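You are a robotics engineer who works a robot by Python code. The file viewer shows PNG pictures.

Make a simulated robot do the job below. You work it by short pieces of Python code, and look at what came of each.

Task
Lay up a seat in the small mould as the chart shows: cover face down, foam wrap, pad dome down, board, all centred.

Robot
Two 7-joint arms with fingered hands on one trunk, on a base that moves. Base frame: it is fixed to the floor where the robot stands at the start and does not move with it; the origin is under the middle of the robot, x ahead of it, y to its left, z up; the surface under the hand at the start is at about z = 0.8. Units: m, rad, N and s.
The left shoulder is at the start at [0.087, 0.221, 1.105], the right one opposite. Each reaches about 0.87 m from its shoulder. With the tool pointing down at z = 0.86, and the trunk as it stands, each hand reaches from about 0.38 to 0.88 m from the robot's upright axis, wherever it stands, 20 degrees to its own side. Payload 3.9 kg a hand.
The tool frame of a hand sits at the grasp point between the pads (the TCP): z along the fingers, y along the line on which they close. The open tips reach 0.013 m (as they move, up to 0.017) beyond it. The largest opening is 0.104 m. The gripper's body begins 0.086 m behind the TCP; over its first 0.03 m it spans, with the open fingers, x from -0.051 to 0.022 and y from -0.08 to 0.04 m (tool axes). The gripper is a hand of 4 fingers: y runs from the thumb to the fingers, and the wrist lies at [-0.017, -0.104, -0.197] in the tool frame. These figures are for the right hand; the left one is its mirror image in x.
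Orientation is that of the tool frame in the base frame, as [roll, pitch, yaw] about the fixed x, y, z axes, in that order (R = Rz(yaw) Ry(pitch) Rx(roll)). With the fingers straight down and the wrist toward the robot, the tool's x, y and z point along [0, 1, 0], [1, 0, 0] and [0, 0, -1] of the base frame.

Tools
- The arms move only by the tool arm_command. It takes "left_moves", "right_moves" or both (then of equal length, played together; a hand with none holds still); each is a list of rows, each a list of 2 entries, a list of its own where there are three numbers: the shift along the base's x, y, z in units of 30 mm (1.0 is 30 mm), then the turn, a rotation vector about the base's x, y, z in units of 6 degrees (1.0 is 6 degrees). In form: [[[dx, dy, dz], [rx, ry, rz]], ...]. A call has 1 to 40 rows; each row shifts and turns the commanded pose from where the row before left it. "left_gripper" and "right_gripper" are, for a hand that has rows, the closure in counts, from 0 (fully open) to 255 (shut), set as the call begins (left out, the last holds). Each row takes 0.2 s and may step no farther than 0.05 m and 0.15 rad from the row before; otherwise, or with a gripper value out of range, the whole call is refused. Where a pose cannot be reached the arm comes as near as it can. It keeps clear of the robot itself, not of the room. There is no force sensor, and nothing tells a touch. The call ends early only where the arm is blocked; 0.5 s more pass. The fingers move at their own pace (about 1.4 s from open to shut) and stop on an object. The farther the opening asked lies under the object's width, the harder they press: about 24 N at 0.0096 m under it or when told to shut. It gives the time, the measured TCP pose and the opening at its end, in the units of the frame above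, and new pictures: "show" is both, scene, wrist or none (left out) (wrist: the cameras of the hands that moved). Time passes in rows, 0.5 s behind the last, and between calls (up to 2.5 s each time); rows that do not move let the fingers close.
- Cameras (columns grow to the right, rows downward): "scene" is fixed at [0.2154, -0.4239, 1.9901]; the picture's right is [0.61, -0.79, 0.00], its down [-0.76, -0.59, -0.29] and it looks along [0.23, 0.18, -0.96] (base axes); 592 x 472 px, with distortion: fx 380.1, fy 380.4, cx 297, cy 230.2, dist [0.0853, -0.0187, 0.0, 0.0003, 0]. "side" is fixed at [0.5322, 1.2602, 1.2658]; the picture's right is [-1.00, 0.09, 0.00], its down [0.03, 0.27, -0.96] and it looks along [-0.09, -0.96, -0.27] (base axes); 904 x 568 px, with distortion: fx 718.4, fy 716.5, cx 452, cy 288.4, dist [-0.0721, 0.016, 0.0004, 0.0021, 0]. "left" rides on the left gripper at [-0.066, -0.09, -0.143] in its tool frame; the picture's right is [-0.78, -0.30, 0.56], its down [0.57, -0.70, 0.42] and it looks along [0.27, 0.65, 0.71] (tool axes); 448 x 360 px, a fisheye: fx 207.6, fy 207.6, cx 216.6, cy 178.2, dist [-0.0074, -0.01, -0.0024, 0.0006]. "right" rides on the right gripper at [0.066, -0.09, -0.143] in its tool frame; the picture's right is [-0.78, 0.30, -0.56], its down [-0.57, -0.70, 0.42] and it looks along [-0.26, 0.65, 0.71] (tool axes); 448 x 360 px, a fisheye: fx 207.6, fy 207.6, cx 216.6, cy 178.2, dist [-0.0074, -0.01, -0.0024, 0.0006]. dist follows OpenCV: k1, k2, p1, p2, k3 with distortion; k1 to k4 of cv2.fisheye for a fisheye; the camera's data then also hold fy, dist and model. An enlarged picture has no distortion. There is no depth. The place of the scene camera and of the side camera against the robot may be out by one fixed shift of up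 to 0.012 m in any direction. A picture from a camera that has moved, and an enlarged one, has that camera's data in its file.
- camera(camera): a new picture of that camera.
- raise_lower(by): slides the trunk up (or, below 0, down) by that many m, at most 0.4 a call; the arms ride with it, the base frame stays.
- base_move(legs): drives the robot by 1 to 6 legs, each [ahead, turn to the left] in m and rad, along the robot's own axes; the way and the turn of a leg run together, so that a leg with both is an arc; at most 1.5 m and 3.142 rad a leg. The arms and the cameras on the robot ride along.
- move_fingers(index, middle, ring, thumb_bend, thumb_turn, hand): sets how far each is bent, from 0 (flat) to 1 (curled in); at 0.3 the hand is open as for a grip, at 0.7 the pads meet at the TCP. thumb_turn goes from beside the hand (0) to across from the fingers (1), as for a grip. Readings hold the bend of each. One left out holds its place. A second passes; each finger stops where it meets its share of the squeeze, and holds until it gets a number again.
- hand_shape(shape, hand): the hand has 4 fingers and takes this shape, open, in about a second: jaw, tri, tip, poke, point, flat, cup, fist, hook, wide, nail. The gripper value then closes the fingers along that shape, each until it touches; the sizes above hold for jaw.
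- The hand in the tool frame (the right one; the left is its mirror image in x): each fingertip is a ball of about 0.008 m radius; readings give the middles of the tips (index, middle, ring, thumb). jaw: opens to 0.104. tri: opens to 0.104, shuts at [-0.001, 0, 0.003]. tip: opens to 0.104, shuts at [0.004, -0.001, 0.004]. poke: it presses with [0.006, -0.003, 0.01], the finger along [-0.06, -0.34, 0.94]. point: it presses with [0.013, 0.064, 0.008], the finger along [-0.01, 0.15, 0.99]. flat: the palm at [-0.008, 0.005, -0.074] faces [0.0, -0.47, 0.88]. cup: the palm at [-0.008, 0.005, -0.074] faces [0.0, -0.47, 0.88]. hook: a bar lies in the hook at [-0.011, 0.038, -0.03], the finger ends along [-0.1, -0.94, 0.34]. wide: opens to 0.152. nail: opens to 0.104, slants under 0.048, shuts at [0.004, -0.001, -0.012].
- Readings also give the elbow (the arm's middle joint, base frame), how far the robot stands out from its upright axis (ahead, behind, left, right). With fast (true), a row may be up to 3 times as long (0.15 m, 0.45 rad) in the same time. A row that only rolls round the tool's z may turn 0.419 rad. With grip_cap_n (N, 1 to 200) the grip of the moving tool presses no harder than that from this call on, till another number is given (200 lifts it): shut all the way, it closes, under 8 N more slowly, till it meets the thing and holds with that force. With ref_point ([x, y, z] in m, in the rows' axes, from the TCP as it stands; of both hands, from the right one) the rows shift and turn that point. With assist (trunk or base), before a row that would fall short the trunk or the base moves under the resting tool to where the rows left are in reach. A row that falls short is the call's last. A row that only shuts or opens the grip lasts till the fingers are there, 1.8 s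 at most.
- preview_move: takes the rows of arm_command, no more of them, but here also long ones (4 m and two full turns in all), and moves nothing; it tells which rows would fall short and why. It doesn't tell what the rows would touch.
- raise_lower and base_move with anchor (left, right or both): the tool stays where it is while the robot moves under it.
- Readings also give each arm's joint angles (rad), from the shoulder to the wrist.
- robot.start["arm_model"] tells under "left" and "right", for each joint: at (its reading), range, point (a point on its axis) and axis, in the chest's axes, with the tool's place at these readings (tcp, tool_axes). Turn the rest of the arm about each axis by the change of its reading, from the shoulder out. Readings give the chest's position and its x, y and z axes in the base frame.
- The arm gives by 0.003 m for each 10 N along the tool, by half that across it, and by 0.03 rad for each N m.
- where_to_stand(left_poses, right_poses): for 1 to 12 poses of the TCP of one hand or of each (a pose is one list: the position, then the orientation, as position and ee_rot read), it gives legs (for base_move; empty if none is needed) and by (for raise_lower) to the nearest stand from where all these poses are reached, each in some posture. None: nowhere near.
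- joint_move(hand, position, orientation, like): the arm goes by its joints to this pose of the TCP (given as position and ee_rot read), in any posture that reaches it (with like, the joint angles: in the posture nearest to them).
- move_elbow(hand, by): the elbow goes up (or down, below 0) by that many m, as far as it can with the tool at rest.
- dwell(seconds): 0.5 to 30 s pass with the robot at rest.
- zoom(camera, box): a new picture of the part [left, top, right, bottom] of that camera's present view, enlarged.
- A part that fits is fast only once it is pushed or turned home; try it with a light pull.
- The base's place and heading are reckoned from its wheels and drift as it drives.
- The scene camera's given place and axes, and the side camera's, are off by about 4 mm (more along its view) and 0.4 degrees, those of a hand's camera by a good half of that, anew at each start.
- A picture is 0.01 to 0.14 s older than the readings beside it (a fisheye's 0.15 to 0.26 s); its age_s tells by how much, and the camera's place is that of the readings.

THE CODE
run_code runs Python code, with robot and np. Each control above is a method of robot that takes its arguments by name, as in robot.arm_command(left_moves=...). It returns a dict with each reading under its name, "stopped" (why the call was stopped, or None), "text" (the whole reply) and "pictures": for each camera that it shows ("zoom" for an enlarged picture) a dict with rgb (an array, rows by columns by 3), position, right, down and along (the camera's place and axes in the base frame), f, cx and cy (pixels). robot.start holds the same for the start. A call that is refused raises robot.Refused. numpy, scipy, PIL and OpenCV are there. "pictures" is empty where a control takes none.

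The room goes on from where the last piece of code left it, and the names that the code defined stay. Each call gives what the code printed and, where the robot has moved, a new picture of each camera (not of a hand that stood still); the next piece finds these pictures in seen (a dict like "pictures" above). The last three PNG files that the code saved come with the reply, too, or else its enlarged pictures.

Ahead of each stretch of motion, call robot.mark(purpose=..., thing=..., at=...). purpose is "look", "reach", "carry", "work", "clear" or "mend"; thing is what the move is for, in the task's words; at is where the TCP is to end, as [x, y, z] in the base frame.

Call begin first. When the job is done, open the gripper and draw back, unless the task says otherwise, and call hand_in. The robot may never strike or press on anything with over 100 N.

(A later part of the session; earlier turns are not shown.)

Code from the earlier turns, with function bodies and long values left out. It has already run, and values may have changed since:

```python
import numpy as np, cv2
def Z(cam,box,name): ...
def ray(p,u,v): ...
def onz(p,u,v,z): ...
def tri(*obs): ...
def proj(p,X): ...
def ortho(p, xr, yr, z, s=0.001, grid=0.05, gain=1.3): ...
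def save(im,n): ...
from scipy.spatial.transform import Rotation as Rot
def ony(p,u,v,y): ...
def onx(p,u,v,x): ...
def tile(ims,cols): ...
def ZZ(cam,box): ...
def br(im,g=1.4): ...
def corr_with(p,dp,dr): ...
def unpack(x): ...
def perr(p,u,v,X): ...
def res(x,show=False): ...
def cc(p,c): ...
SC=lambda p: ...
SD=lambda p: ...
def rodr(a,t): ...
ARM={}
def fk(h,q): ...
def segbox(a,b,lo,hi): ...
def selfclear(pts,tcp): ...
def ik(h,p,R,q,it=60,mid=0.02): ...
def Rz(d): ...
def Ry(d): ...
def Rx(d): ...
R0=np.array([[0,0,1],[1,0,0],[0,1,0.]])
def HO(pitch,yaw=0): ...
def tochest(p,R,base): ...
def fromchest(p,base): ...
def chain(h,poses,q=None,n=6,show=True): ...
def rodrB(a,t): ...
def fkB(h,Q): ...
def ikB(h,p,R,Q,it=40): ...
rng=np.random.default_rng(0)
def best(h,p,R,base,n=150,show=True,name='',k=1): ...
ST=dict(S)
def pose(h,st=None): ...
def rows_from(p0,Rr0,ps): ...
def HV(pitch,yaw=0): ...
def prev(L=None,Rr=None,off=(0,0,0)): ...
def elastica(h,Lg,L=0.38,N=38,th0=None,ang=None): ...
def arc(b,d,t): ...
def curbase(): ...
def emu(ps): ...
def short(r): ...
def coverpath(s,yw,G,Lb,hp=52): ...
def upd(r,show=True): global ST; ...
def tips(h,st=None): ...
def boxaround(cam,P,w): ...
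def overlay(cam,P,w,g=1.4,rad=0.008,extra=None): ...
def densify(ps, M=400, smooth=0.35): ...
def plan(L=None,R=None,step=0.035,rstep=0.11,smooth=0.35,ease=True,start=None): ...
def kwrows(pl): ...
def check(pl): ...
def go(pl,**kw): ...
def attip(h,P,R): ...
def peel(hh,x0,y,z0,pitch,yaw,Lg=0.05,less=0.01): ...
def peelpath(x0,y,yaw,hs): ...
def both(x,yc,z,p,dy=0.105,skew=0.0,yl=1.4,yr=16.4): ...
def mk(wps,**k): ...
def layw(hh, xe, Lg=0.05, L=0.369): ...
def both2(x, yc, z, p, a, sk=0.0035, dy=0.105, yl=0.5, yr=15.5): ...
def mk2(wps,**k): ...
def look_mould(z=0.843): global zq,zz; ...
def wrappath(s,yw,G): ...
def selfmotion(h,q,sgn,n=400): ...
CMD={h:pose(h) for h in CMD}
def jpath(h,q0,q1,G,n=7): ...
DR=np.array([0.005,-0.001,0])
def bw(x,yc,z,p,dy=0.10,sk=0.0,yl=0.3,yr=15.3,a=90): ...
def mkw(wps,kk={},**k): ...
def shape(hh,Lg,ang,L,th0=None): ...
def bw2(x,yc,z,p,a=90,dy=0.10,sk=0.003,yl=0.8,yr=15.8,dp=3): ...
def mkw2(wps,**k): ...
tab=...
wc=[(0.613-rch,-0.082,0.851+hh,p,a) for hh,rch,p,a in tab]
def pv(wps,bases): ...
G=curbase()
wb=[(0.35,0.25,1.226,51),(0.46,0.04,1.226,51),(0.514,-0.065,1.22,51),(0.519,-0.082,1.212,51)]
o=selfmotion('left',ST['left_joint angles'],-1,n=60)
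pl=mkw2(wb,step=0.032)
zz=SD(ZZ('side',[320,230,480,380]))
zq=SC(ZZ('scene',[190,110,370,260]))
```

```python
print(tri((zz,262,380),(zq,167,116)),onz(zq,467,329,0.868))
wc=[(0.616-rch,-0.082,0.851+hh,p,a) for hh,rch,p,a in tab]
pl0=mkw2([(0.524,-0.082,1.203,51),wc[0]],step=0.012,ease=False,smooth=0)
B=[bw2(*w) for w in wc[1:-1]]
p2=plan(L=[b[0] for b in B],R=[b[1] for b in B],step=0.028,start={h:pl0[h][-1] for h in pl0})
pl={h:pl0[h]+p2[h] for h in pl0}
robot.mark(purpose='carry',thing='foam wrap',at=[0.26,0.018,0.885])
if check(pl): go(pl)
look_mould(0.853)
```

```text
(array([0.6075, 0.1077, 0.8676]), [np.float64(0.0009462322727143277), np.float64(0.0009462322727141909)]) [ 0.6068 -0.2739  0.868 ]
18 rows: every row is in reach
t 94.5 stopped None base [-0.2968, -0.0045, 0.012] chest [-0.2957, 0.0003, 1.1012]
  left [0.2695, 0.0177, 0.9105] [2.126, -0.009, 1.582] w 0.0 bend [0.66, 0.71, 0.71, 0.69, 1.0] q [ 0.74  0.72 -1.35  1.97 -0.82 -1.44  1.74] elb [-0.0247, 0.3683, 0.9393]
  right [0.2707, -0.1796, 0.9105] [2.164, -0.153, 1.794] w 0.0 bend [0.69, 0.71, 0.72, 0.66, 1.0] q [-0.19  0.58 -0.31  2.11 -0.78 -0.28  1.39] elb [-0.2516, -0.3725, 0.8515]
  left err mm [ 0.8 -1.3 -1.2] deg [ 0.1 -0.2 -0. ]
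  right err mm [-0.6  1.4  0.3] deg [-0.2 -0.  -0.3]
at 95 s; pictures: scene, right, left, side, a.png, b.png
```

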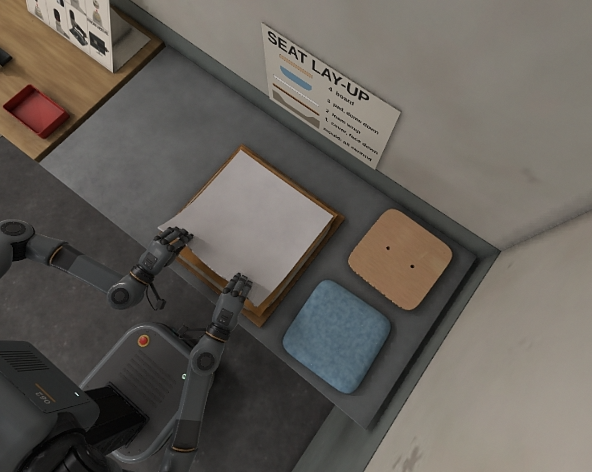

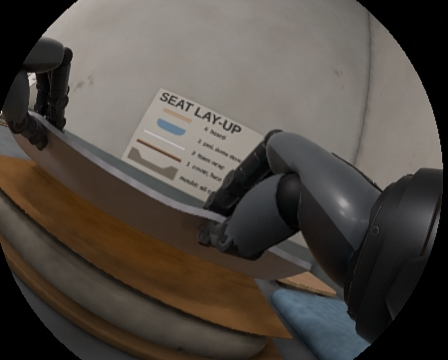

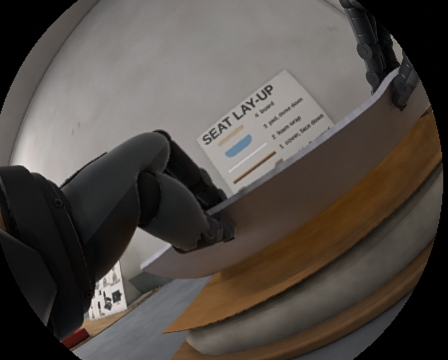

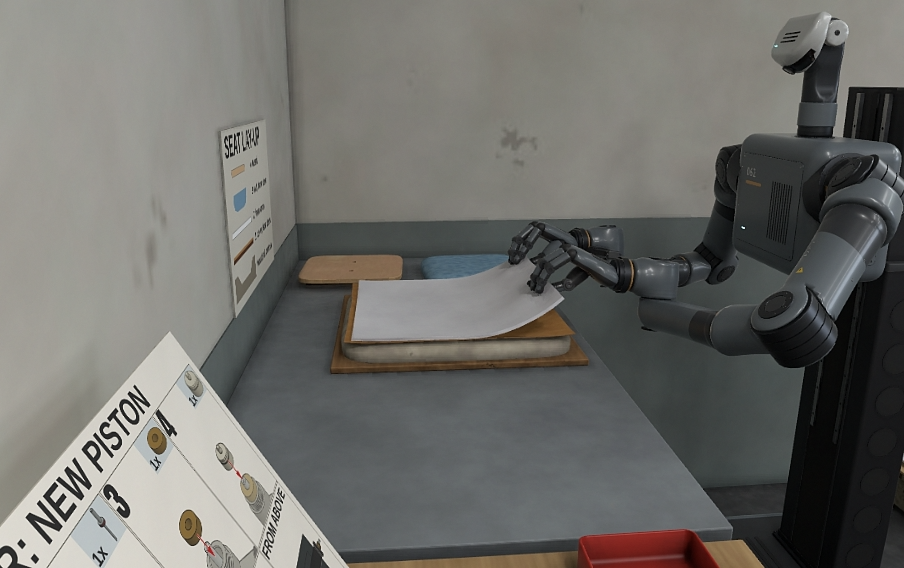

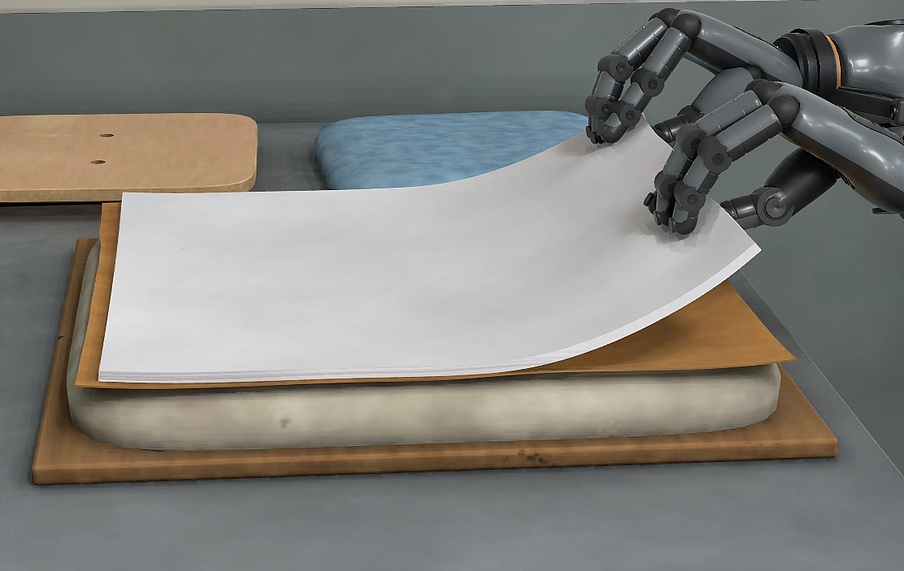

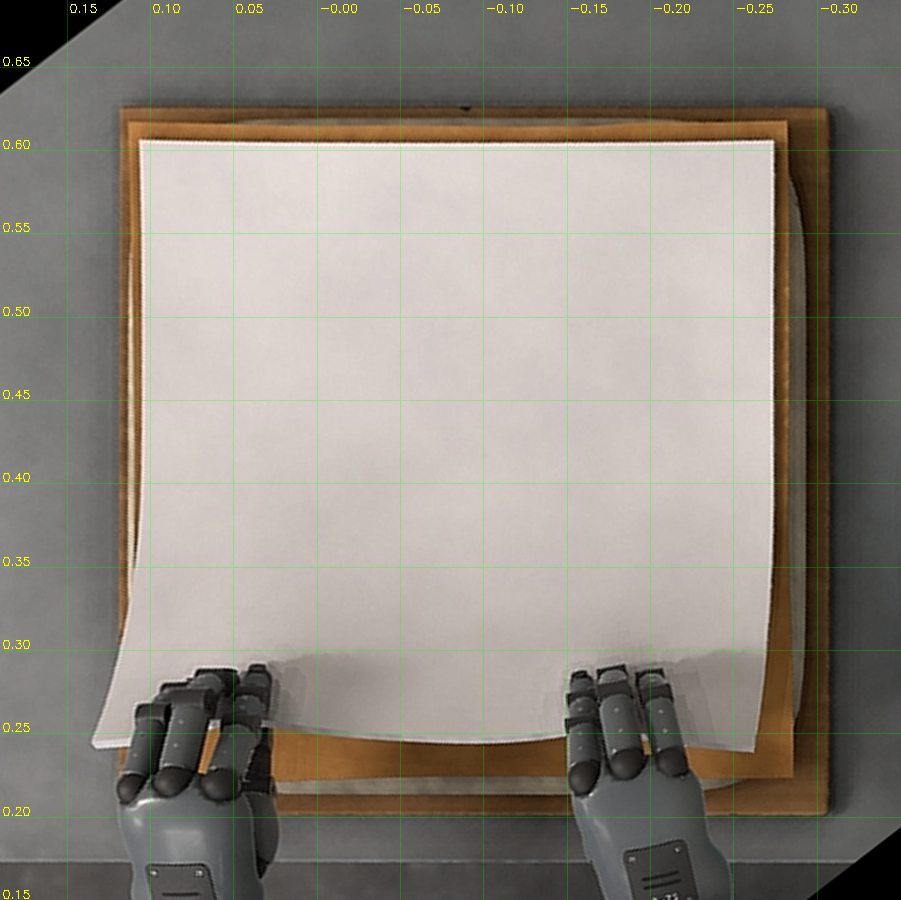

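```python
pl=mkw2([(0.2745,-0.081,0.885,26,20)],step=0.012)
robot.mark(purpose='carry',thing='foam wrap',at=pl['left'][-1][0].tolist())
if check(pl): go(pl)
look_mould(0.852)
```

```text
4 rows: every row is in reach
t 95.8 stopped None base [-0.2968, -0.0045, 0.012] chest [-0.2957, 0.0, 1.1012]
  left [0.2692, 0.02, 0.886] [2.029, -0.008, 1.586] w 0.0 bend [0.66, 0.71, 0.71, 0.69, 1.0] q [ 0.71  0.69 -1.4   1.86 -0.99 -1.44  1.86] elb [-0.0292, 0.3649, 0.9307]
  right [0.2707, -0.1802, 0.8838] [2.06, -0.138, 1.809] w 0.0 bend [0.68, 0.71, 0.72, 0.66, 1.0] q [-0.27  0.17 -0.16  1.98 -0.98  0.08  1.26] elb [-0.2782, -0.2666, 0.818]
  left err mm [ 1.1 -0.   0.5] deg [0.1 0.3 0.2]
  right err mm [-0.2 -0.2 -0.7] deg [ 0.3  0.  -0.3]
at 96 s; pictures: scene, right, left, side, a.png, b.png
```

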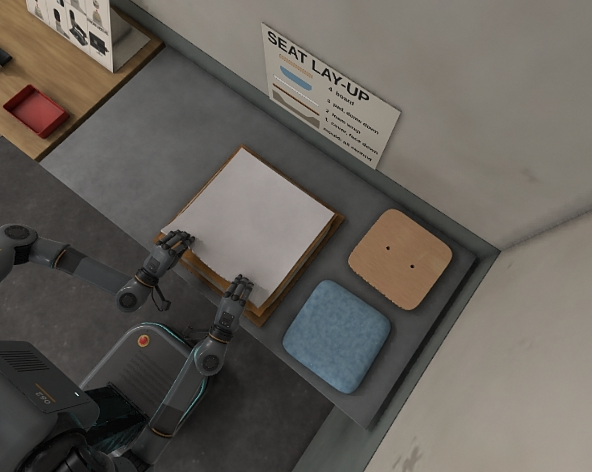

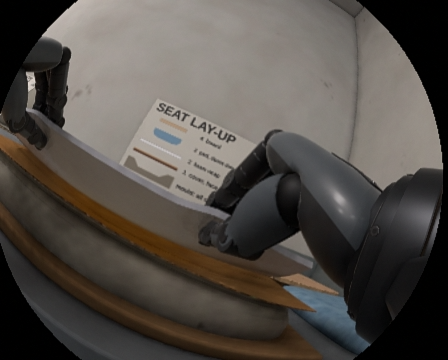

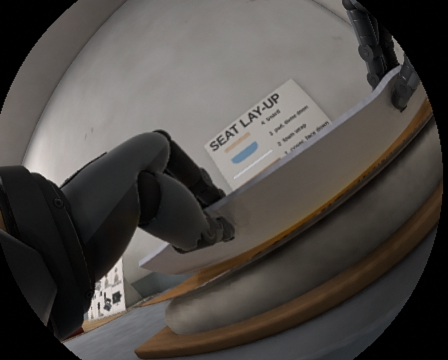

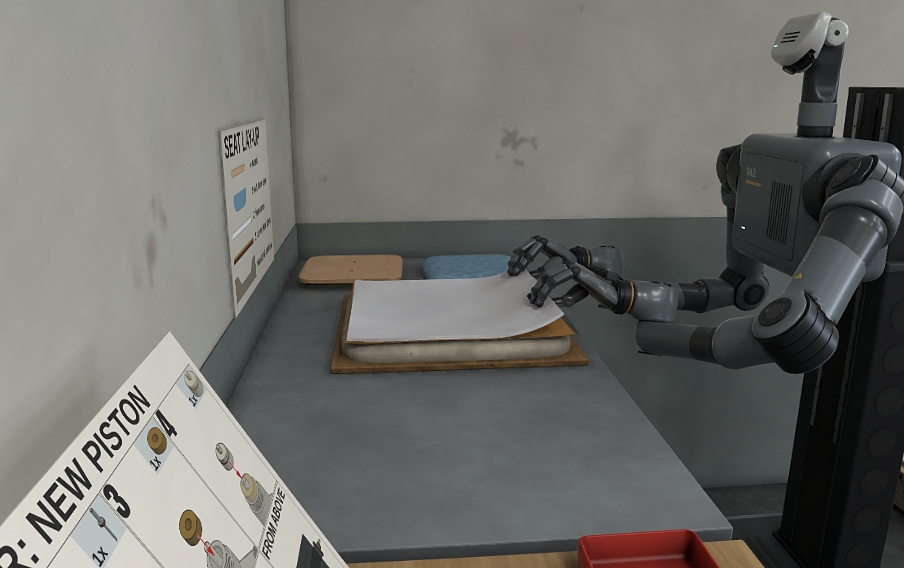

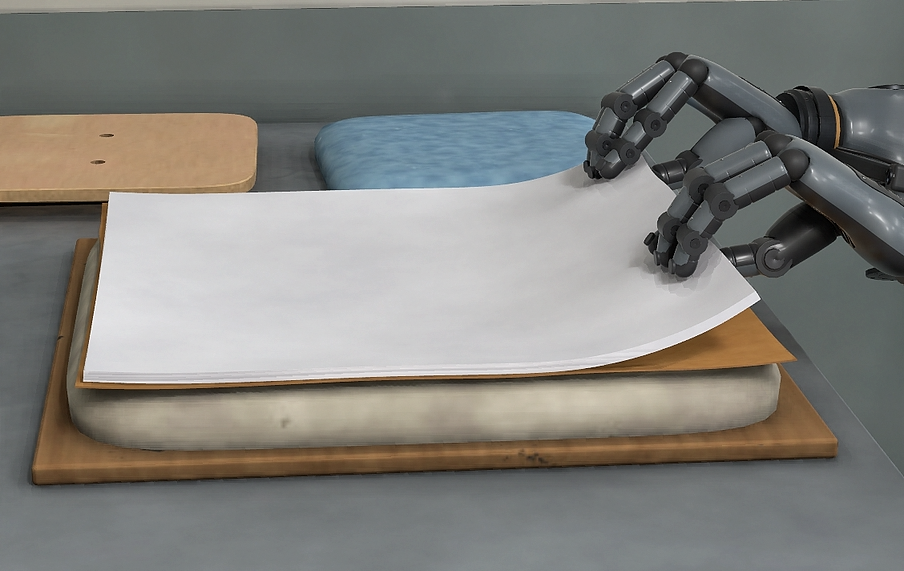

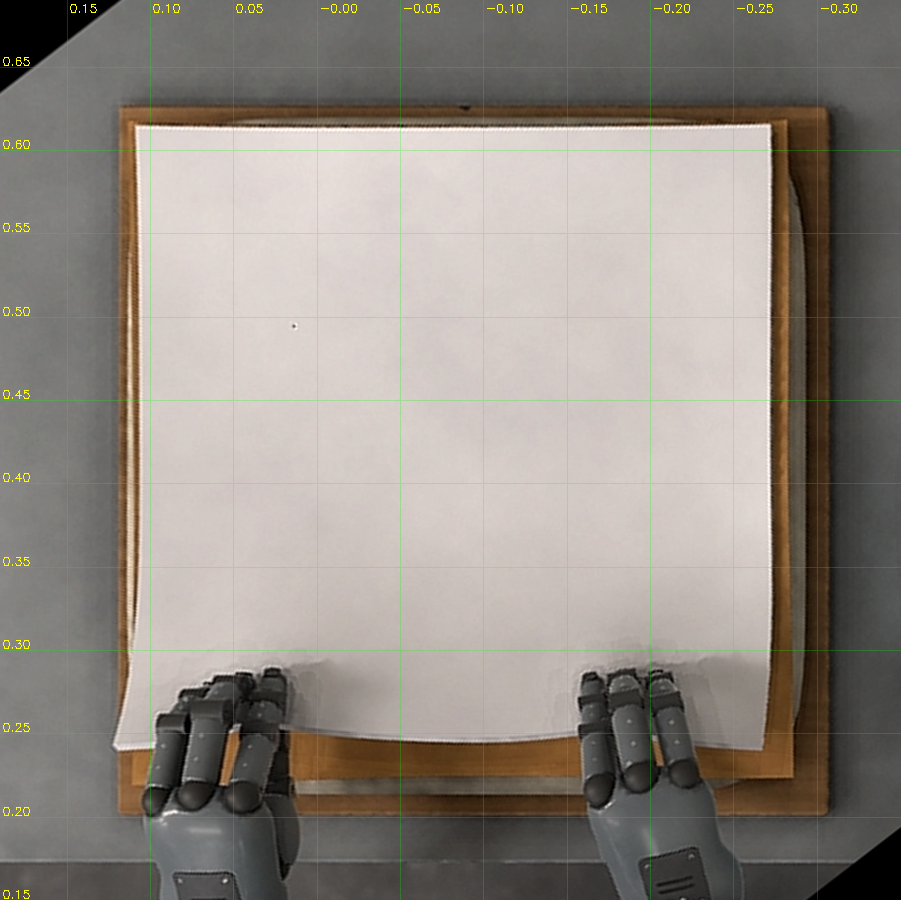

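```python
pl={h:[(CMD[h][0]+np.array([-0.0035,0,0]),CMD[h][1])] for h in CMD}
robot.mark(purpose='carry',thing='foam wrap',at=pl['left'][-1][0].tolist())
go(pl)
pl={h:[(CMD[h][0]+np.array(d),CMD[h][1]) for d in((0,0,0.0005),(0,0,0.001),(-0.004,0,0.001),(-0.02,0,0.001),(-0.045,0,0.001),(-0.07,0,0.003),(-0.08,0,0.006))] for h in CMD}
robot.mark(purpose='clear',thing='foam wrap',at=pl['left'][-1][0].tolist())
if check(pl): go(pl,left_gripper=195,right_gripper=195)
look_mould(0.852)
```

```text
t 96.4 stopped None base [-0.2968, -0.0045, 0.012] chest [-0.2958, 0.0001, 1.1012]
  left [0.2654, 0.0196, 0.8845] [2.029, -0.008, 1.586] w 0.0 bend [0.66, 0.71, 0.71, 0.69, 1.0] q [ 0.7   0.69 -1.4   1.86 -0.99 -1.45  1.86] elb [-0.0323, 0.3624, 0.9277]
  right [0.2678, -0.1806, 0.8847] [2.06, -0.137, 1.808] w 0.0 bend [0.68, 0.71, 0.72, 0.66, 1.0] q [-0.28  0.17 -0.16  1.98 -0.98  0.08  1.26] elb [-0.2796, -0.266, 0.8146]
  left err mm [ 0.8 -0.4 -1. ] deg [0.1 0.3 0.2]
  right err mm [ 0.4 -0.6  0.2] deg [ 0.3  0.  -0.3]
7 rows: every row is in reach
t 98.9 stopped None base [-0.2968, -0.0045, 0.012] chest [-0.2956, 0.0001, 1.1015]
  left [0.184, 0.0201, 0.8916] [2.029, -0.008, 1.586] w 0.0253 bend [0.61, 0.6, 0.6, 0.6, 1.0] q [ 0.61  0.71 -1.48  2.06 -1.1  -1.59  1.76] elb [-0.0555, 0.3753, 0.9176]
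  right [0.1868, -0.1779, 0.8905] [2.061, -0.138, 1.812] w 0.0242 bend [0.61, 0.61, 0.61, 0.62, 1.0] q [-0.58  0.09 -0.19  2.2  -1.06  0.19  1.24] elb [-0.3654, -0.2363, 0.8435]
  left err mm [-0.6  0.1  0.1] deg [0.1 0.3 0.2]
  right err mm [-0.6  2.1  0. ] deg [ 0.3  0.1 -0.1]
at 99 s; pictures: scene, right, left, side, a.png, b.png
```

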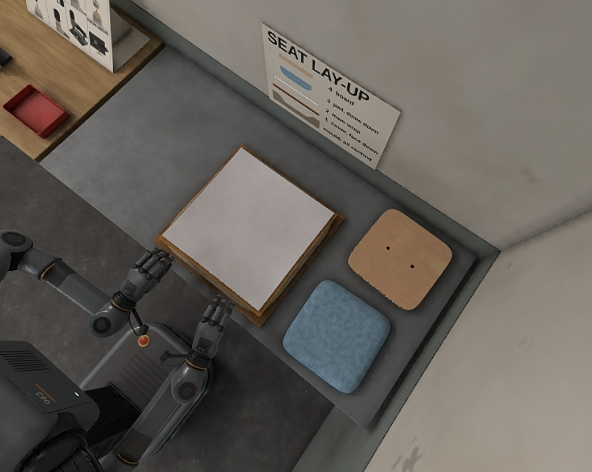

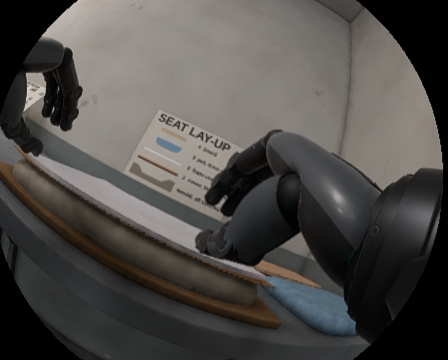

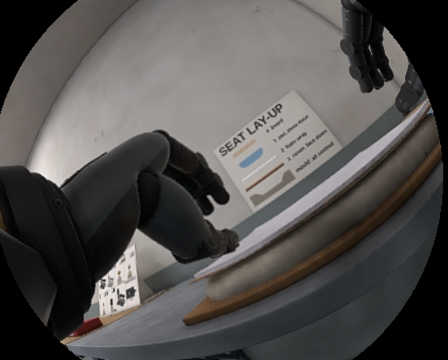

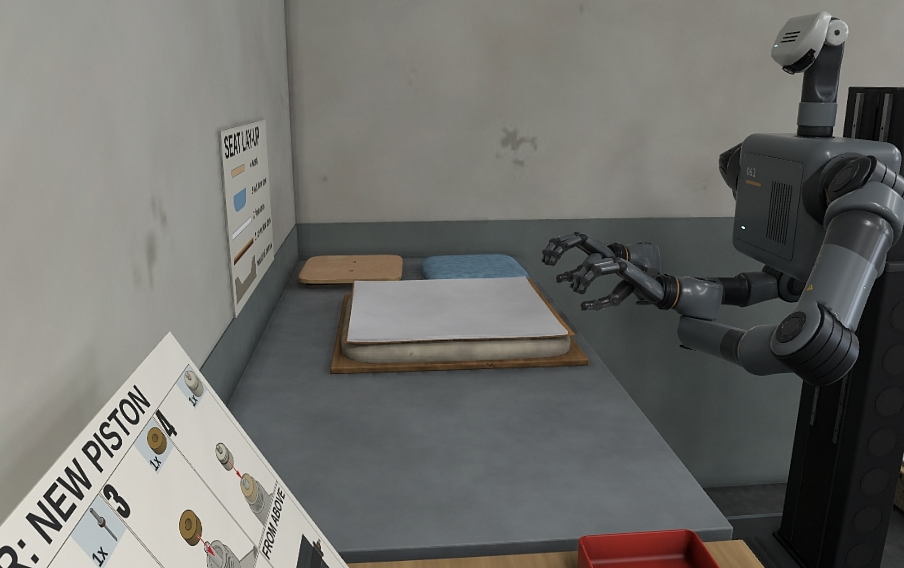

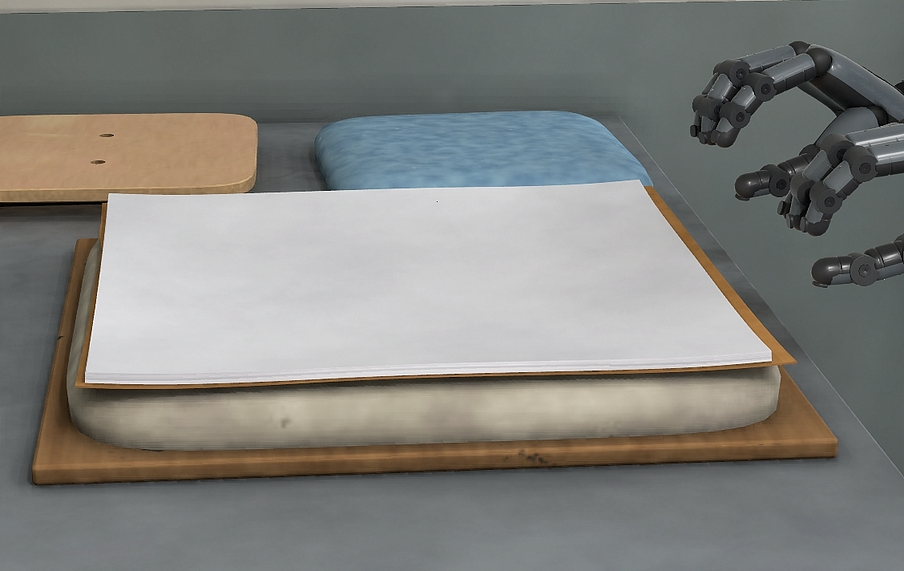

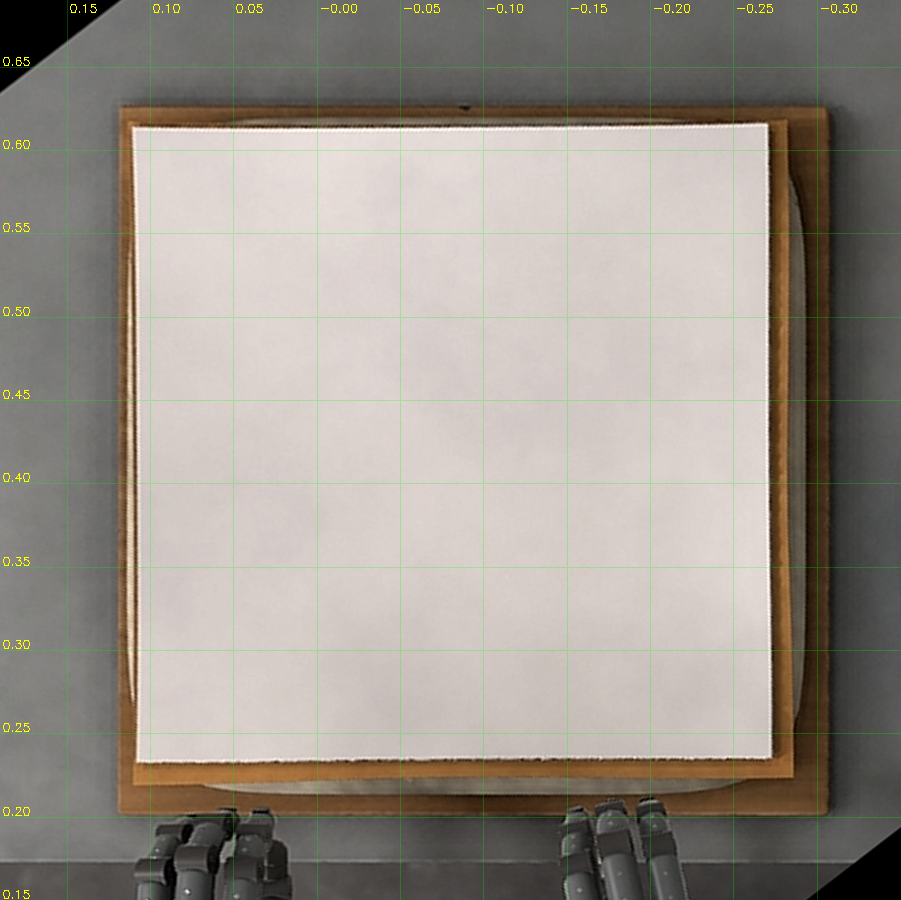

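```python
def HC(p,h): return corr_with(cc(p,h),DR,np.zeros(3))
zr=HC(ZZ('right',[250,260,370,350]),'right'); 
zs=SD(ZZ('side',[410,235,545,300]))
save(br(cv2.resize(zr['rgb'],None,fx=2,fy=2,interpolation=cv2.INTER_CUBIC),1.4),'a.png')
zp=SC(ZZ('scene',[270,265,405,405])); save(ortho(zp,(0.15,0.5),(-0.67,-0.32),0.812,0.0005,gain=1.5),'b.png')
# superellipse model of the pad, drawn over both views
def padpts(c,yaw,prof,a=0.125,n=7.0,N=80):
    t=np.linspace(0,2*np.pi,N); ux=np.sign(np.cos(t))*np.abs(np.cos(t))**(2/n); uy=np.sign(np.sin(t))*np.abs(np.sin(t))**(2/n)
    return [np.c_[(a-d)*ux,(a-d)*uy,np.full(N,z)]@Rz(yaw).T+c for d,z in prof]
def draw(p,rings,g=1.3,sc=1):
    im=br(cv2.resize(p['rgb'],None,fx=sc,fy=sc,interpolation=cv2.INTER_CUBIC),g).copy()
    for r_ in rings: cv2.polylines(im,[(proj(p,r_)*sc*16).astype(np.int32)],False,(255,60,0),1,cv2.LINE_AA,4)
    return im
PROF=[(0,0),(0,0.015),(0.005,0.023),(0.015,0.030),(0.035,0.035)]
rings=padpts(np.array([0.3275,-0.492,0.8]),2.5,PROF)
save(tile([draw(zr,rings,1.4,2),draw(zs,rings,1.1)],2),'c.png')
```

```text
at 99 s; pictures: a.png, b.png, c.png
```

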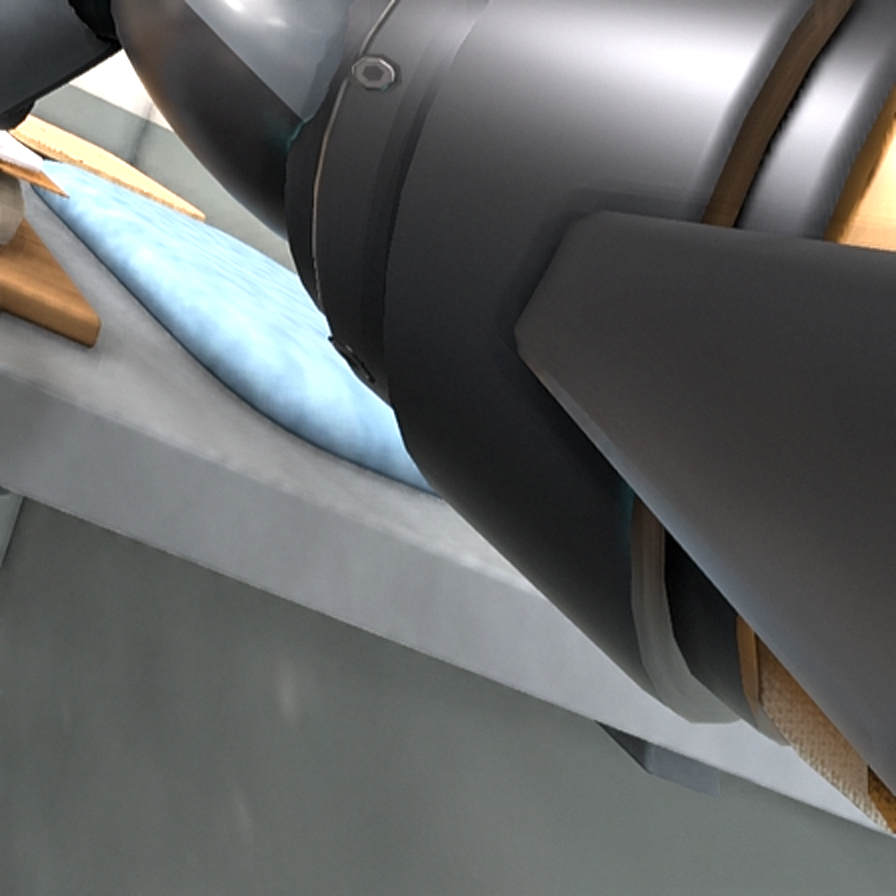

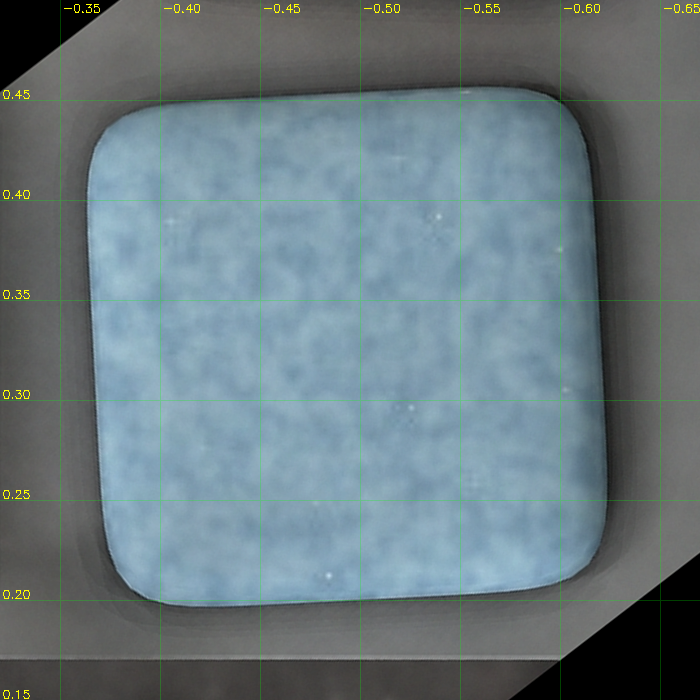

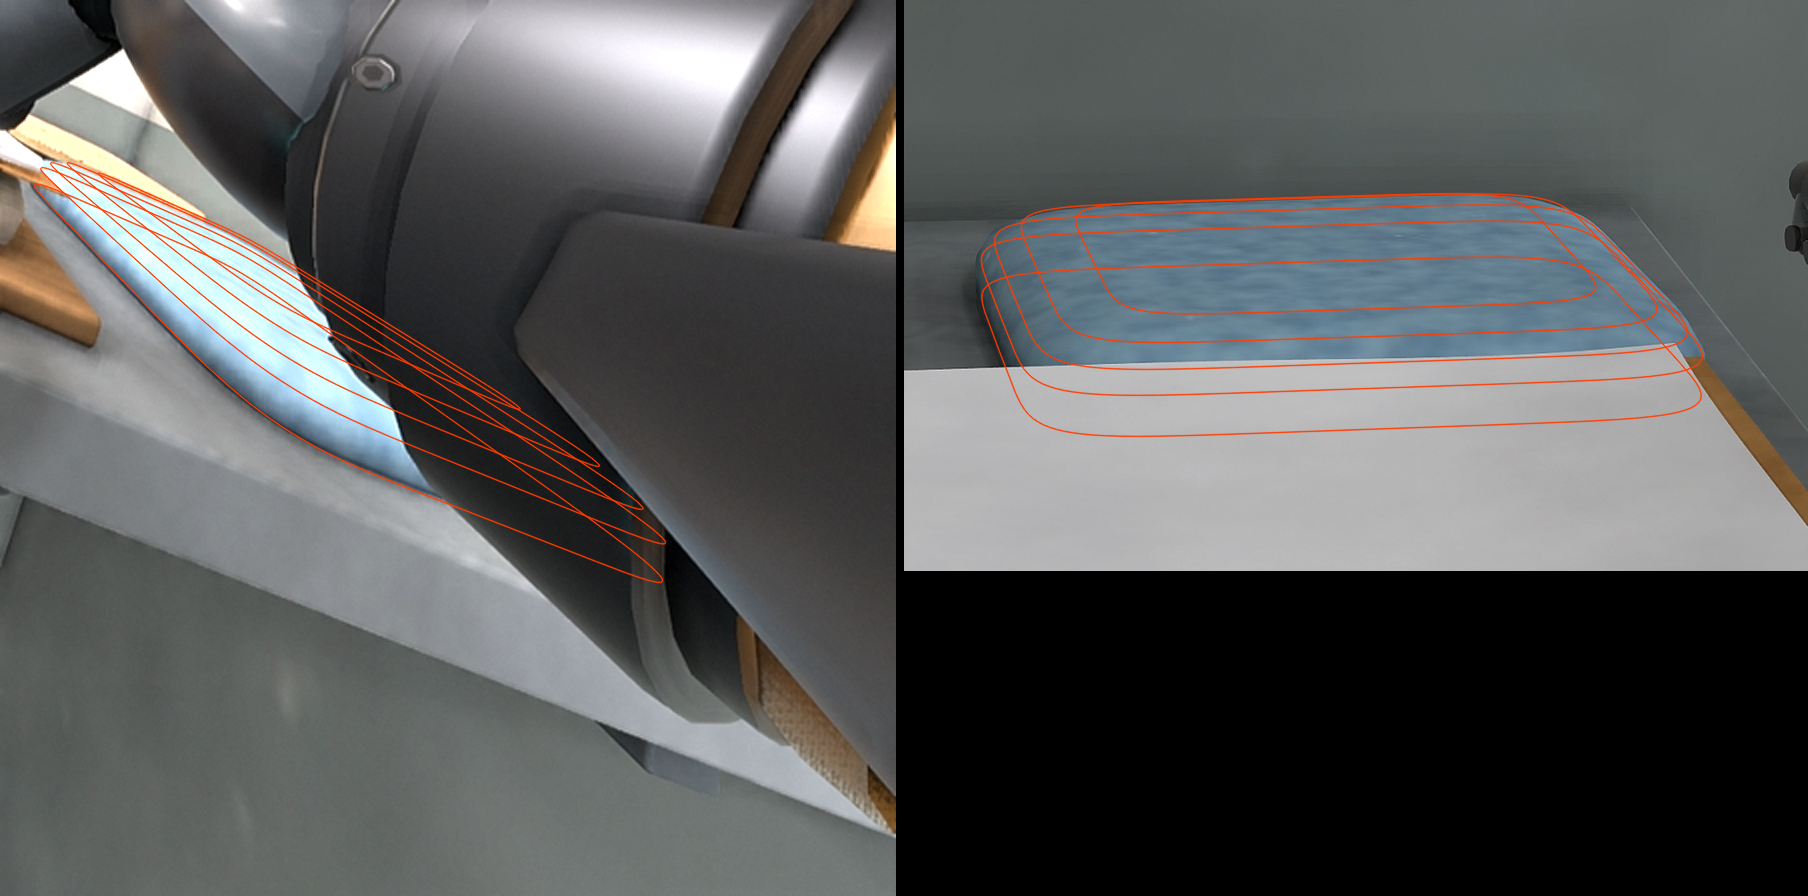

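```python
print('bracket',onx(zr,660/2,770/2,0.2),onx(zr,660/2,770/2,0.25),'slab bottom',onx(zr,150,302,0.171))
BETA=22
def PADH(Rpad): return Rpad@Ry(-BETA)@Rx(180)@R0     # hand orientation for a pad orientation (identity = dome up, grip at the near edge)
def flipR(f,sg,dip=45): return Ry(dip*np.sin(np.pi*f)+6*f)@Rx(sg*180*f)
RPW=HV(80,0)
def padpath(sg,yw=0):
    P=[((0.2,-0.33,0.93),HV(55,5)),((0.235,-0.493,0.85),RPW),((0.235,-0.493,0.828),RPW),((0.138,-0.493,0.828),RPW),((0.10,-0.493,0.87),HV(65,0))]
    Ra=HV(65,0); Rb=PADH(np.eye(3))
    for f in(0.25,0.5,0.75): P.append(((0.04,-0.495,0.87-0.05*f),Rx(-sg*180*f)@Ry(65*(1-f)+BETA*f)@R0))
    P+=[((0.06,-0.497,0.812),Rb),((0.13,-0.497,0.814),Rb),((0.13,-0.49,0.92),Rb)]
    for f,p in((0.2,(0.14,-0.45,1.02)),(0.4,(0.16,-0.38,1.09)),(0.6,(0.2,-0.28,1.10)),(0.8,(0.25,-0.16,1.06)),(1.0,(0.31,-0.082,0.95))): P.append((p,PADH(flipR(f,sg))))
    P+=[((0.322,-0.082,0.882),PADH(flipR(1,sg))),((0.24,-0.082,0.885),PADH(flipR(1,sg)))]
    return P
print(np.round(PADH(flipR(1,1))-HO(28,0),3))
def lpark(n): return [((0.19,0.2,0.93),HV(40,0))]*n
for sg in(1,-1):
    P=padpath(sg)
    for a,b in((0,11),(0,len(P))):
        try:
            r=prev(lpark(len(P[a:b])),P[a:b],off=-DR); print(sg,b,short(r))
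        except robot.Refused as e: print('refused',e)
```

```text
bracket [ 0.2    -0.5786  0.7421] [ 0.25   -0.6923  0.7034] slab bottom [ 0.171  -0.3656  0.7709]
[[-0. -0. -0.]
 [-0.  0. -0.]
 [-0. -0.  0.]]
1 11 every row is in reach
1 18 right hand would fall short: row 15, 16, 17, 18 (row 15: joint 7 at its end (1 is at the shoulder); short by 0.068 m and 0.349 rad; the last pose is in reach with the trunk moved by -0.05 m
-1 11 right hand would fall short: row 11 (row 11: joint 1, 5 at its end (1 is at the shoulder); short by 0.013 m and 0.0 rad
-1 18 right hand would fall short: row 11, 12, 13, 14, 15, 16, 17, 18 (row 11: joint 1, 5 at its end (1 is at the shoulder); short by 0.013 m and 0.0 rad; the last pose is in reach with the trunk moved by -0.05 m
at 99 s; pictures: scene, side
```

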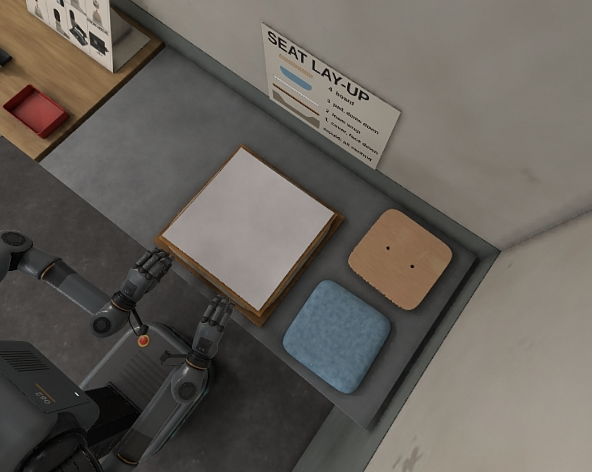

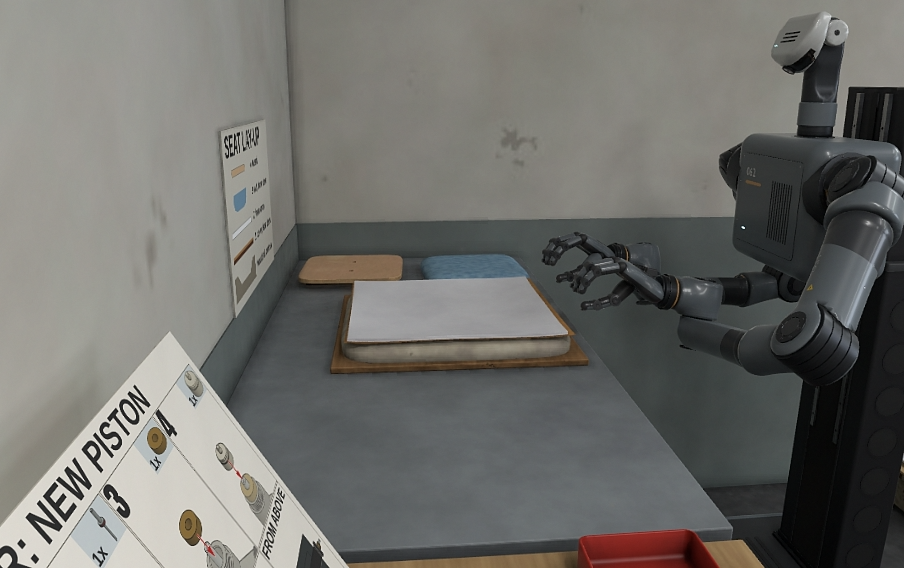

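```python
def family(h,p,R,base,n=300):
    lo,hi=ARM[h]['lim'].T; pc,Rc=tochest(np.array(p)-DR,R,base)
    Q,err,pts=ikB(h,pc,Rc,rng.uniform(lo,hi,(n,7)))
    ok=[i for i in np.where(err<0.001)[0] if selfclear(pts[i],pc)>0.0]
    return Q[ok],pts[ok]
def track(h,Q,path,base,sub=4,pull=0.0):
    # follow a path from many postures with a least-motion IK; returns the worst margin and error of each
    lo,hi=ARM[h]['lim'].T; Q=Q.copy(); worst=np.zeros(len(Q)); mg=np.minimum(Q-lo,hi-Q).min(1); hist=[Q.copy()]
    for (p0,Ra),(p1,Rb) in zip(path[:-1],path[1:]):
        rv=Rot.from_matrix(Rb@Ra.T).as_rotvec()
        for s_ in np.linspace(0,1,sub+1)[1:]:
            pc,Rc=tochest(np.array(p0)+s_*(np.array(p1)-p0)-DR,Rot.from_rotvec(s_*rv).as_matrix()@Ra,base)
            Q,err,pts=ikB(h,pc,Rc,Q,it=6); worst=np.maximum(worst,err); mg=np.minimum(mg,np.minimum(Q-lo,hi-Q).min(1))
        hist.append(Q.copy())
    return worst,mg,np.array(hist)
G=curbase()
Rb=PADH(np.eye(3))
Q,pts=family('right',(0.13,-0.497,0.814),Rb,G)
for sg in(1,-1):
    P=padpath(sg)[9:]
    w,mg,H=track('right',Q,P,G)
    idx=[i for i in np.argsort(-mg) if w[i]<0.003][:60:10]
    print('sg',sg,len(Q),(w<0.003).sum())
    for i in idx: print('  mg %.2f'%mg[i],np.round(Q[i],2),'elb',np.round(fromchest(pts[i,3],G),2),'->',np.round(H[-2,i],2))
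```

```text
sg 1 219 0
sg -1 219 52
  mg 0.00 [ 0.66 -0.33  2.03  1.89 -2.32  1.69 -1.79] elb [-0.07 -0.14  0.87] -> [ 2.03  0.25 -2.48  1.91 -2.86  1.72 -0.3 ]
  mg 0.00 [ 1.43  0.45  2.57  1.94 -0.27 -1.96  0.76] elb [ 0.07 -0.29  1.07] -> [-0.07  0.03 -0.36  1.76 -1.71 -0.35  1.66]
  mg 0.00 [ 0.33 -0.38  1.65  1.87 -2.12  1.49 -1.64] elb [-0.14 -0.14  0.84] -> [ 2.03  0.25 -2.48  1.91 -2.86  1.72 -0.3 ]
  mg 0.00 [ 0.92 -0.22  2.32  1.91 -2.54  1.83 -1.97] elb [-0.01 -0.15  0.91] -> [ 2.03  0.25 -2.48  1.91 -2.86  1.72 -0.3 ]
  mg 0.00 [-0.25 -0.19  0.96  1.83 -1.76  1.06 -1.45] elb [-0.28 -0.19  0.82] -> [ 2.03  0.25 -2.48  1.91 -2.86  1.72 -0.3 ]
  mg 0.00 [-0.04 -0.31  1.22  1.84 -1.91  1.25 -1.51] elb [-0.22 -0.16  0.82] -> [ 2.03  0.25 -2.48  1.91 -2.86  1.72 -0.3 ]
at 99 s; pictures: none, as the robot has not moved
```

```python
def dp(h,path,base,sub=2,n=250,maxstep=0.9,show=True):
    lo,hi=ARM[h]['lim'].T; poses=[path[0]]
    for (p0,Ra),(p1,Rb) in zip(path[:-1],path[1:]):
        rv=Rot.from_matrix(Rb@Ra.T).as_rotvec()
        for s_ in np.linspace(0,1,sub+1)[1:]: poses.append((np.array(p0)+s_*(np.array(p1)-p0),Rot.from_rotvec(s_*rv).as_matrix()@Ra))
    F=[family(h,p,R,base,n) for p,R in poses]
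    node=[ (0.3/np.maximum(np.minimum(Q-lo,hi-Q),0.02))**2 for Q,_ in F]
    cost=node[0].sum(1); back=[]
    for k in range(1,len(F)):
        if len(F[k][0])==0: print('no solution at',k); return None
        D=F[k][0][:,None]-F[k-1][0][None]; c=(D**2).sum(2)*4+cost[None]
        back.append(c.argmin(1)); cost=c.min(1)+node[k].sum(1)
    i=cost.argmin(); seq=[i]
    for b in back[::-1]: i=b[i]; seq.append(i)
    seq=seq[::-1]; Qs=np.array([F[k][0][i] for k,i in enumerate(seq)]); E=np.array([fromchest(F[k][1][i,3],base) for k,i in enumerate(seq)])
    print('cost %.1f'%cost.min(),'margin %.2f'%np.minimum(Qs-lo,hi-Qs).min(),'maxstep %.2f'%np.abs(np.diff(Qs,axis=0)).max())
    if show:
        for q,e in zip(Qs[::sub],E[::sub]): print('    ',np.round(q,2),np.round(e,2))
    return Qs
def flippath(sg,dip,zmid):
    P=[((0.13,-0.497,0.814),Rb),((0.15,-0.49,0.90),Rb)]
    for f,p in((0.2,(0.18,-0.46,0.9+0.65*(zmid-0.9))),(0.4,(0.21,-0.40,zmid)),(0.6,(0.24,-0.30,zmid+0.01)),(0.8,(0.28,-0.18,zmid-0.02)),(1.0,(0.31,-0.082,0.94))): P.append((p,PADH(flipR(f,sg,dip))))
    return P+[((0.322,-0.082,0.882),PADH(flipR(1,sg)))]
for sg,dip,zm_ in((-1,0,1.01),(-1,45,1.1),(1,0,1.01),(1,45,1.1)):
    print(sg,dip,end=' '); dp('right',flippath(sg,dip,zm_),G)
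```

```text
-1 0 cost 86.0 margin 0.08 maxstep 0.37
     [-0.75  0.44  0.38  2.18  1.38 -0.35  2.37] [-0.41 -0.34  0.9 ]
     [-0.57  0.21  0.55  2.36  1.06 -0.72  2.62] [-0.37 -0.29  0.86]
     [-0.56  0.41  0.38  2.43  0.44 -0.62  2.67] [-0.36 -0.34  0.87]
     [-0.54  0.68  0.18  2.4  -0.25 -0.61  2.82] [-0.34 -0.4   0.9 ]
     [-0.31  0.72 -0.12  2.38 -0.65 -0.79  2.46] [-0.28 -0.41  0.89]
     [-0.04  0.52 -0.44  2.19 -0.98 -0.82  1.9 ] [-0.21 -0.36  0.84]
     [ 0.21  0.52 -0.72  1.95 -1.11 -0.87  1.5 ] [-0.14 -0.35  0.85]
     [ 0.21  0.53 -0.76  1.79 -1.27 -0.84  1.73] [-0.14 -0.35  0.85]
-1 45 cost 95.5 margin 0.22 maxstep 2.33
     [-0.54  0.11  0.59  1.81 -1.43  0.7  -1.44] [-0.36 -0.26  0.85]
     [-0.56  0.26  0.63  2.   -1.61  0.68 -1.03] [-0.37 -0.31  0.86]
     [-0.59  1.05  0.92  2.17 -1.95  1.17 -0.5 ] [-0.33 -0.48  1.  ]
     [-0.25  1.49  0.8   2.02 -1.86  1.53 -0.88] [-0.23 -0.51  1.1 ]
     [ 0.36  1.6   0.22  2.09 -1.95  1.51 -1.22] [-0.16 -0.51  1.13]
     [ 0.92  1.45 -0.48  2.3  -2.46  1.38 -1.36] [-0.09 -0.48  1.13]
     [ 0.05  0.24 -0.54  1.93 -1.23 -0.63  1.33] [-0.18 -0.28  0.82]
     [ 0.08  0.33 -0.58  1.77 -1.42 -0.64  1.66] [-0.18 -0.3   0.83]
1 0 cost 29.1 margin 0.19 maxstep 0.47
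     [-0.64  0.27  0.45  1.81 -1.23  0.53 -1.51] [-0.39 -0.3   0.87]
     [-0.71  0.51  0.49  1.99 -1.38  0.42 -1.07] [-0.4  -0.36  0.91]
     [-0.72  0.78  0.56  2.1  -1.34  0.43 -0.19] [-0.38 -0.42  0.95]
     [-0.7   1.01  0.51  2.18 -1.24  0.23  0.52] [-0.35 -0.47  1.  ]
     [-0.57  1.4   0.2   2.3  -0.92 -0.35  0.95] [-0.28 -0.51  1.06]
     [ 0.14  1.09 -0.59  2.25 -0.82 -0.77  1.08] [-0.16 -0.47  0.96]
     [ 0.26  0.58 -0.76  1.96 -1.08 -0.92  1.54] [-0.13 -0.36  0.86]
     [ 0.27  0.6  -0.83  1.79 -1.21 -0.91  1.77] [-0.12 -0.36  0.87]
1 45 cost 77.1 margin 0.16 maxstep 1.32
     [-0.59  0.19  0.53  1.81 -1.35  0.62 -1.46] [-0.37 -0.28  0.86]
     [-0.57  0.28  0.62  2.   -1.6   0.66 -1.03] [-0.37 -0.31  0.86]
     [-0.48  1.05  0.87  2.06 -1.63  1.21  0.52] [-0.31 -0.48  0.99]
     [-0.27  1.57  0.72  1.83 -1.32  1.28  1.38] [-0.22 -0.51  1.12]
     [ 0.03  1.84  0.35  1.91 -1.29  0.96  2.25] [-0.19 -0.5   1.19]
     [-0.19  2.4   0.2   2.35  0.27 -0.55  1.6 ] [-0.17 -0.41  1.31]
     [ 0.47  0.8  -1.    1.98 -0.96 -1.13  1.71] [-0.08 -0.4   0.92]
     [ 0.43  0.74 -1.02  1.81 -1.1  -1.07  1.86] [-0.09 -0.39  0.9 ]
at 99 s; pictures: none, as the robot has not moved
```

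```python
P=[((0.2,-0.33,0.93),HV(55,5)),((0.235,-0.493,0.85),RPW),((0.235,-0.493,0.828),RPW),((0.138,-0.493,0.828),RPW),((0.10,-0.493,0.87),HV(70,0))]
def rollto(f,p0=70): return Ry((p0-37)*(1-f)+15*f)@Rx(-180*f)@Ry(37)@R0
for f in(0.25,0.5,0.75): P.append(((0.04,-0.495,0.87-0.05*f),rollto(f)))
print(np.abs(rollto(1)-Rb).max(),np.abs(rollto(0)-HV(70,0)).max())
P+=[((0.06,-0.497,0.812),Rb)]+flippath(1,0,1.01)+[((0.24,-0.082,0.885),PADH(flipR(1,1)))]
r=prev(lpark(len(P)),P,off=-DR); print(short(r))
```

```text
2.318390711094991e-16 1.1102230246251565e-16
right hand would fall short: row 6, 7, 8, 9, 16 (row 6: joint 1, 4 at its end (1 is at the shoulder); short by 0.004 m and 0.052 rad; the last pose is in reach with the trunk moved by -0.05 m
at 99 s; pictures: scene, side
```

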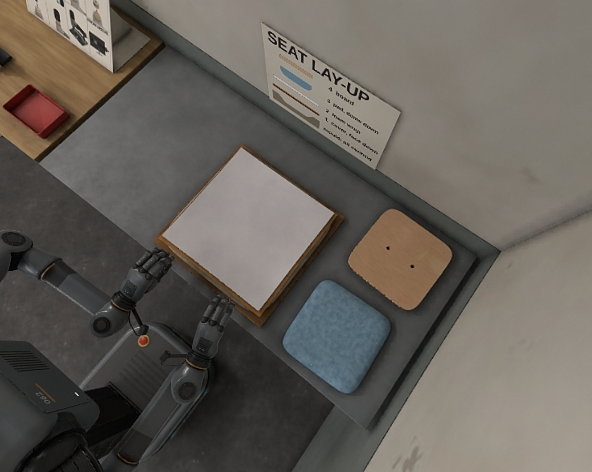

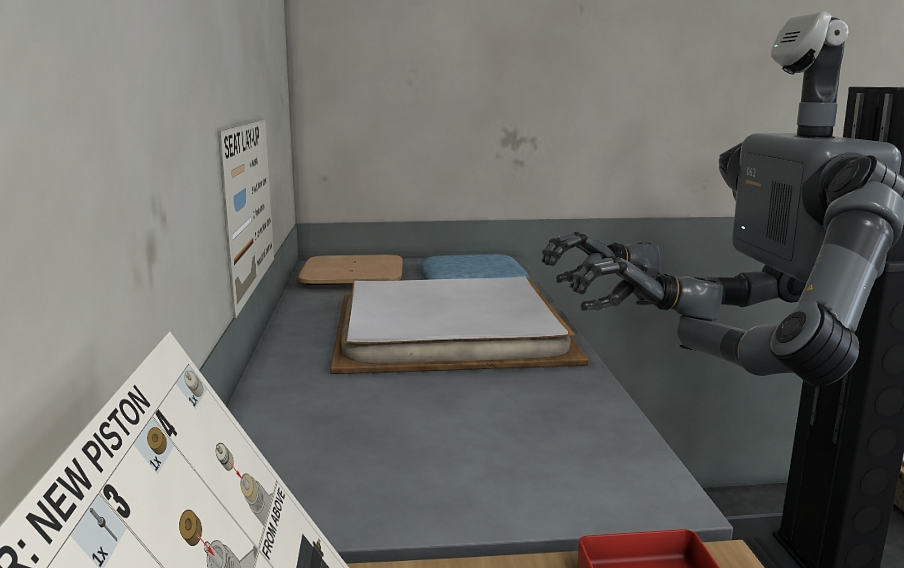

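```python
def padfull(xr=0.045):
    P=[((0.2,-0.33,0.93),HV(55,5)),((0.235,-0.493,0.85),RPW),((0.235,-0.493,0.828),RPW),((0.138,-0.493,0.828),RPW),((0.10,-0.493,0.87),HV(70,0))]
    for f in(0.25,0.5,0.75): P.append(((xr,-0.495,0.87-0.05*f),rollto(f)))
    return P+[((0.065,-0.497,0.812),Rb)]+flippath(1,0,1.01)+[((0.24,-0.082,0.885),PADH(flipR(1,1)))]
for dx,dz in((0,0.05),(0,0.1),(0,0.15),(-0.05,0),(-0.1,0),(-0.05,0.05),(-0.1,0.05)):
    P=padfull(); r=prev([((0.19+dx,0.2,0.93+dz),HV(40,0))]*len(P),P,off=-DR-np.array([dx,0,dz])); print(dx,dz,short(r))
```

```text
0 0.05 right hand would fall short: row 16 (row 16: the arm would meet the robot's body; short by 0.1 m and 0.559 rad
0 0.1 every row is in reach
0 0.15 right hand would fall short: row 16, 17, 18 (row 16: the arm would meet the robot's body; short by 0.092 m and 0.506 rad
-0.05 0 right hand would fall short: row 16 (row 16: the arm would meet the robot's body; short by 0.061 m and 0.332 rad
-0.1 0 every row is in reach
-0.05 0.05 every row is in reach
-0.1 0.05 every row is in reach
at 99 s; pictures: scene, side
```

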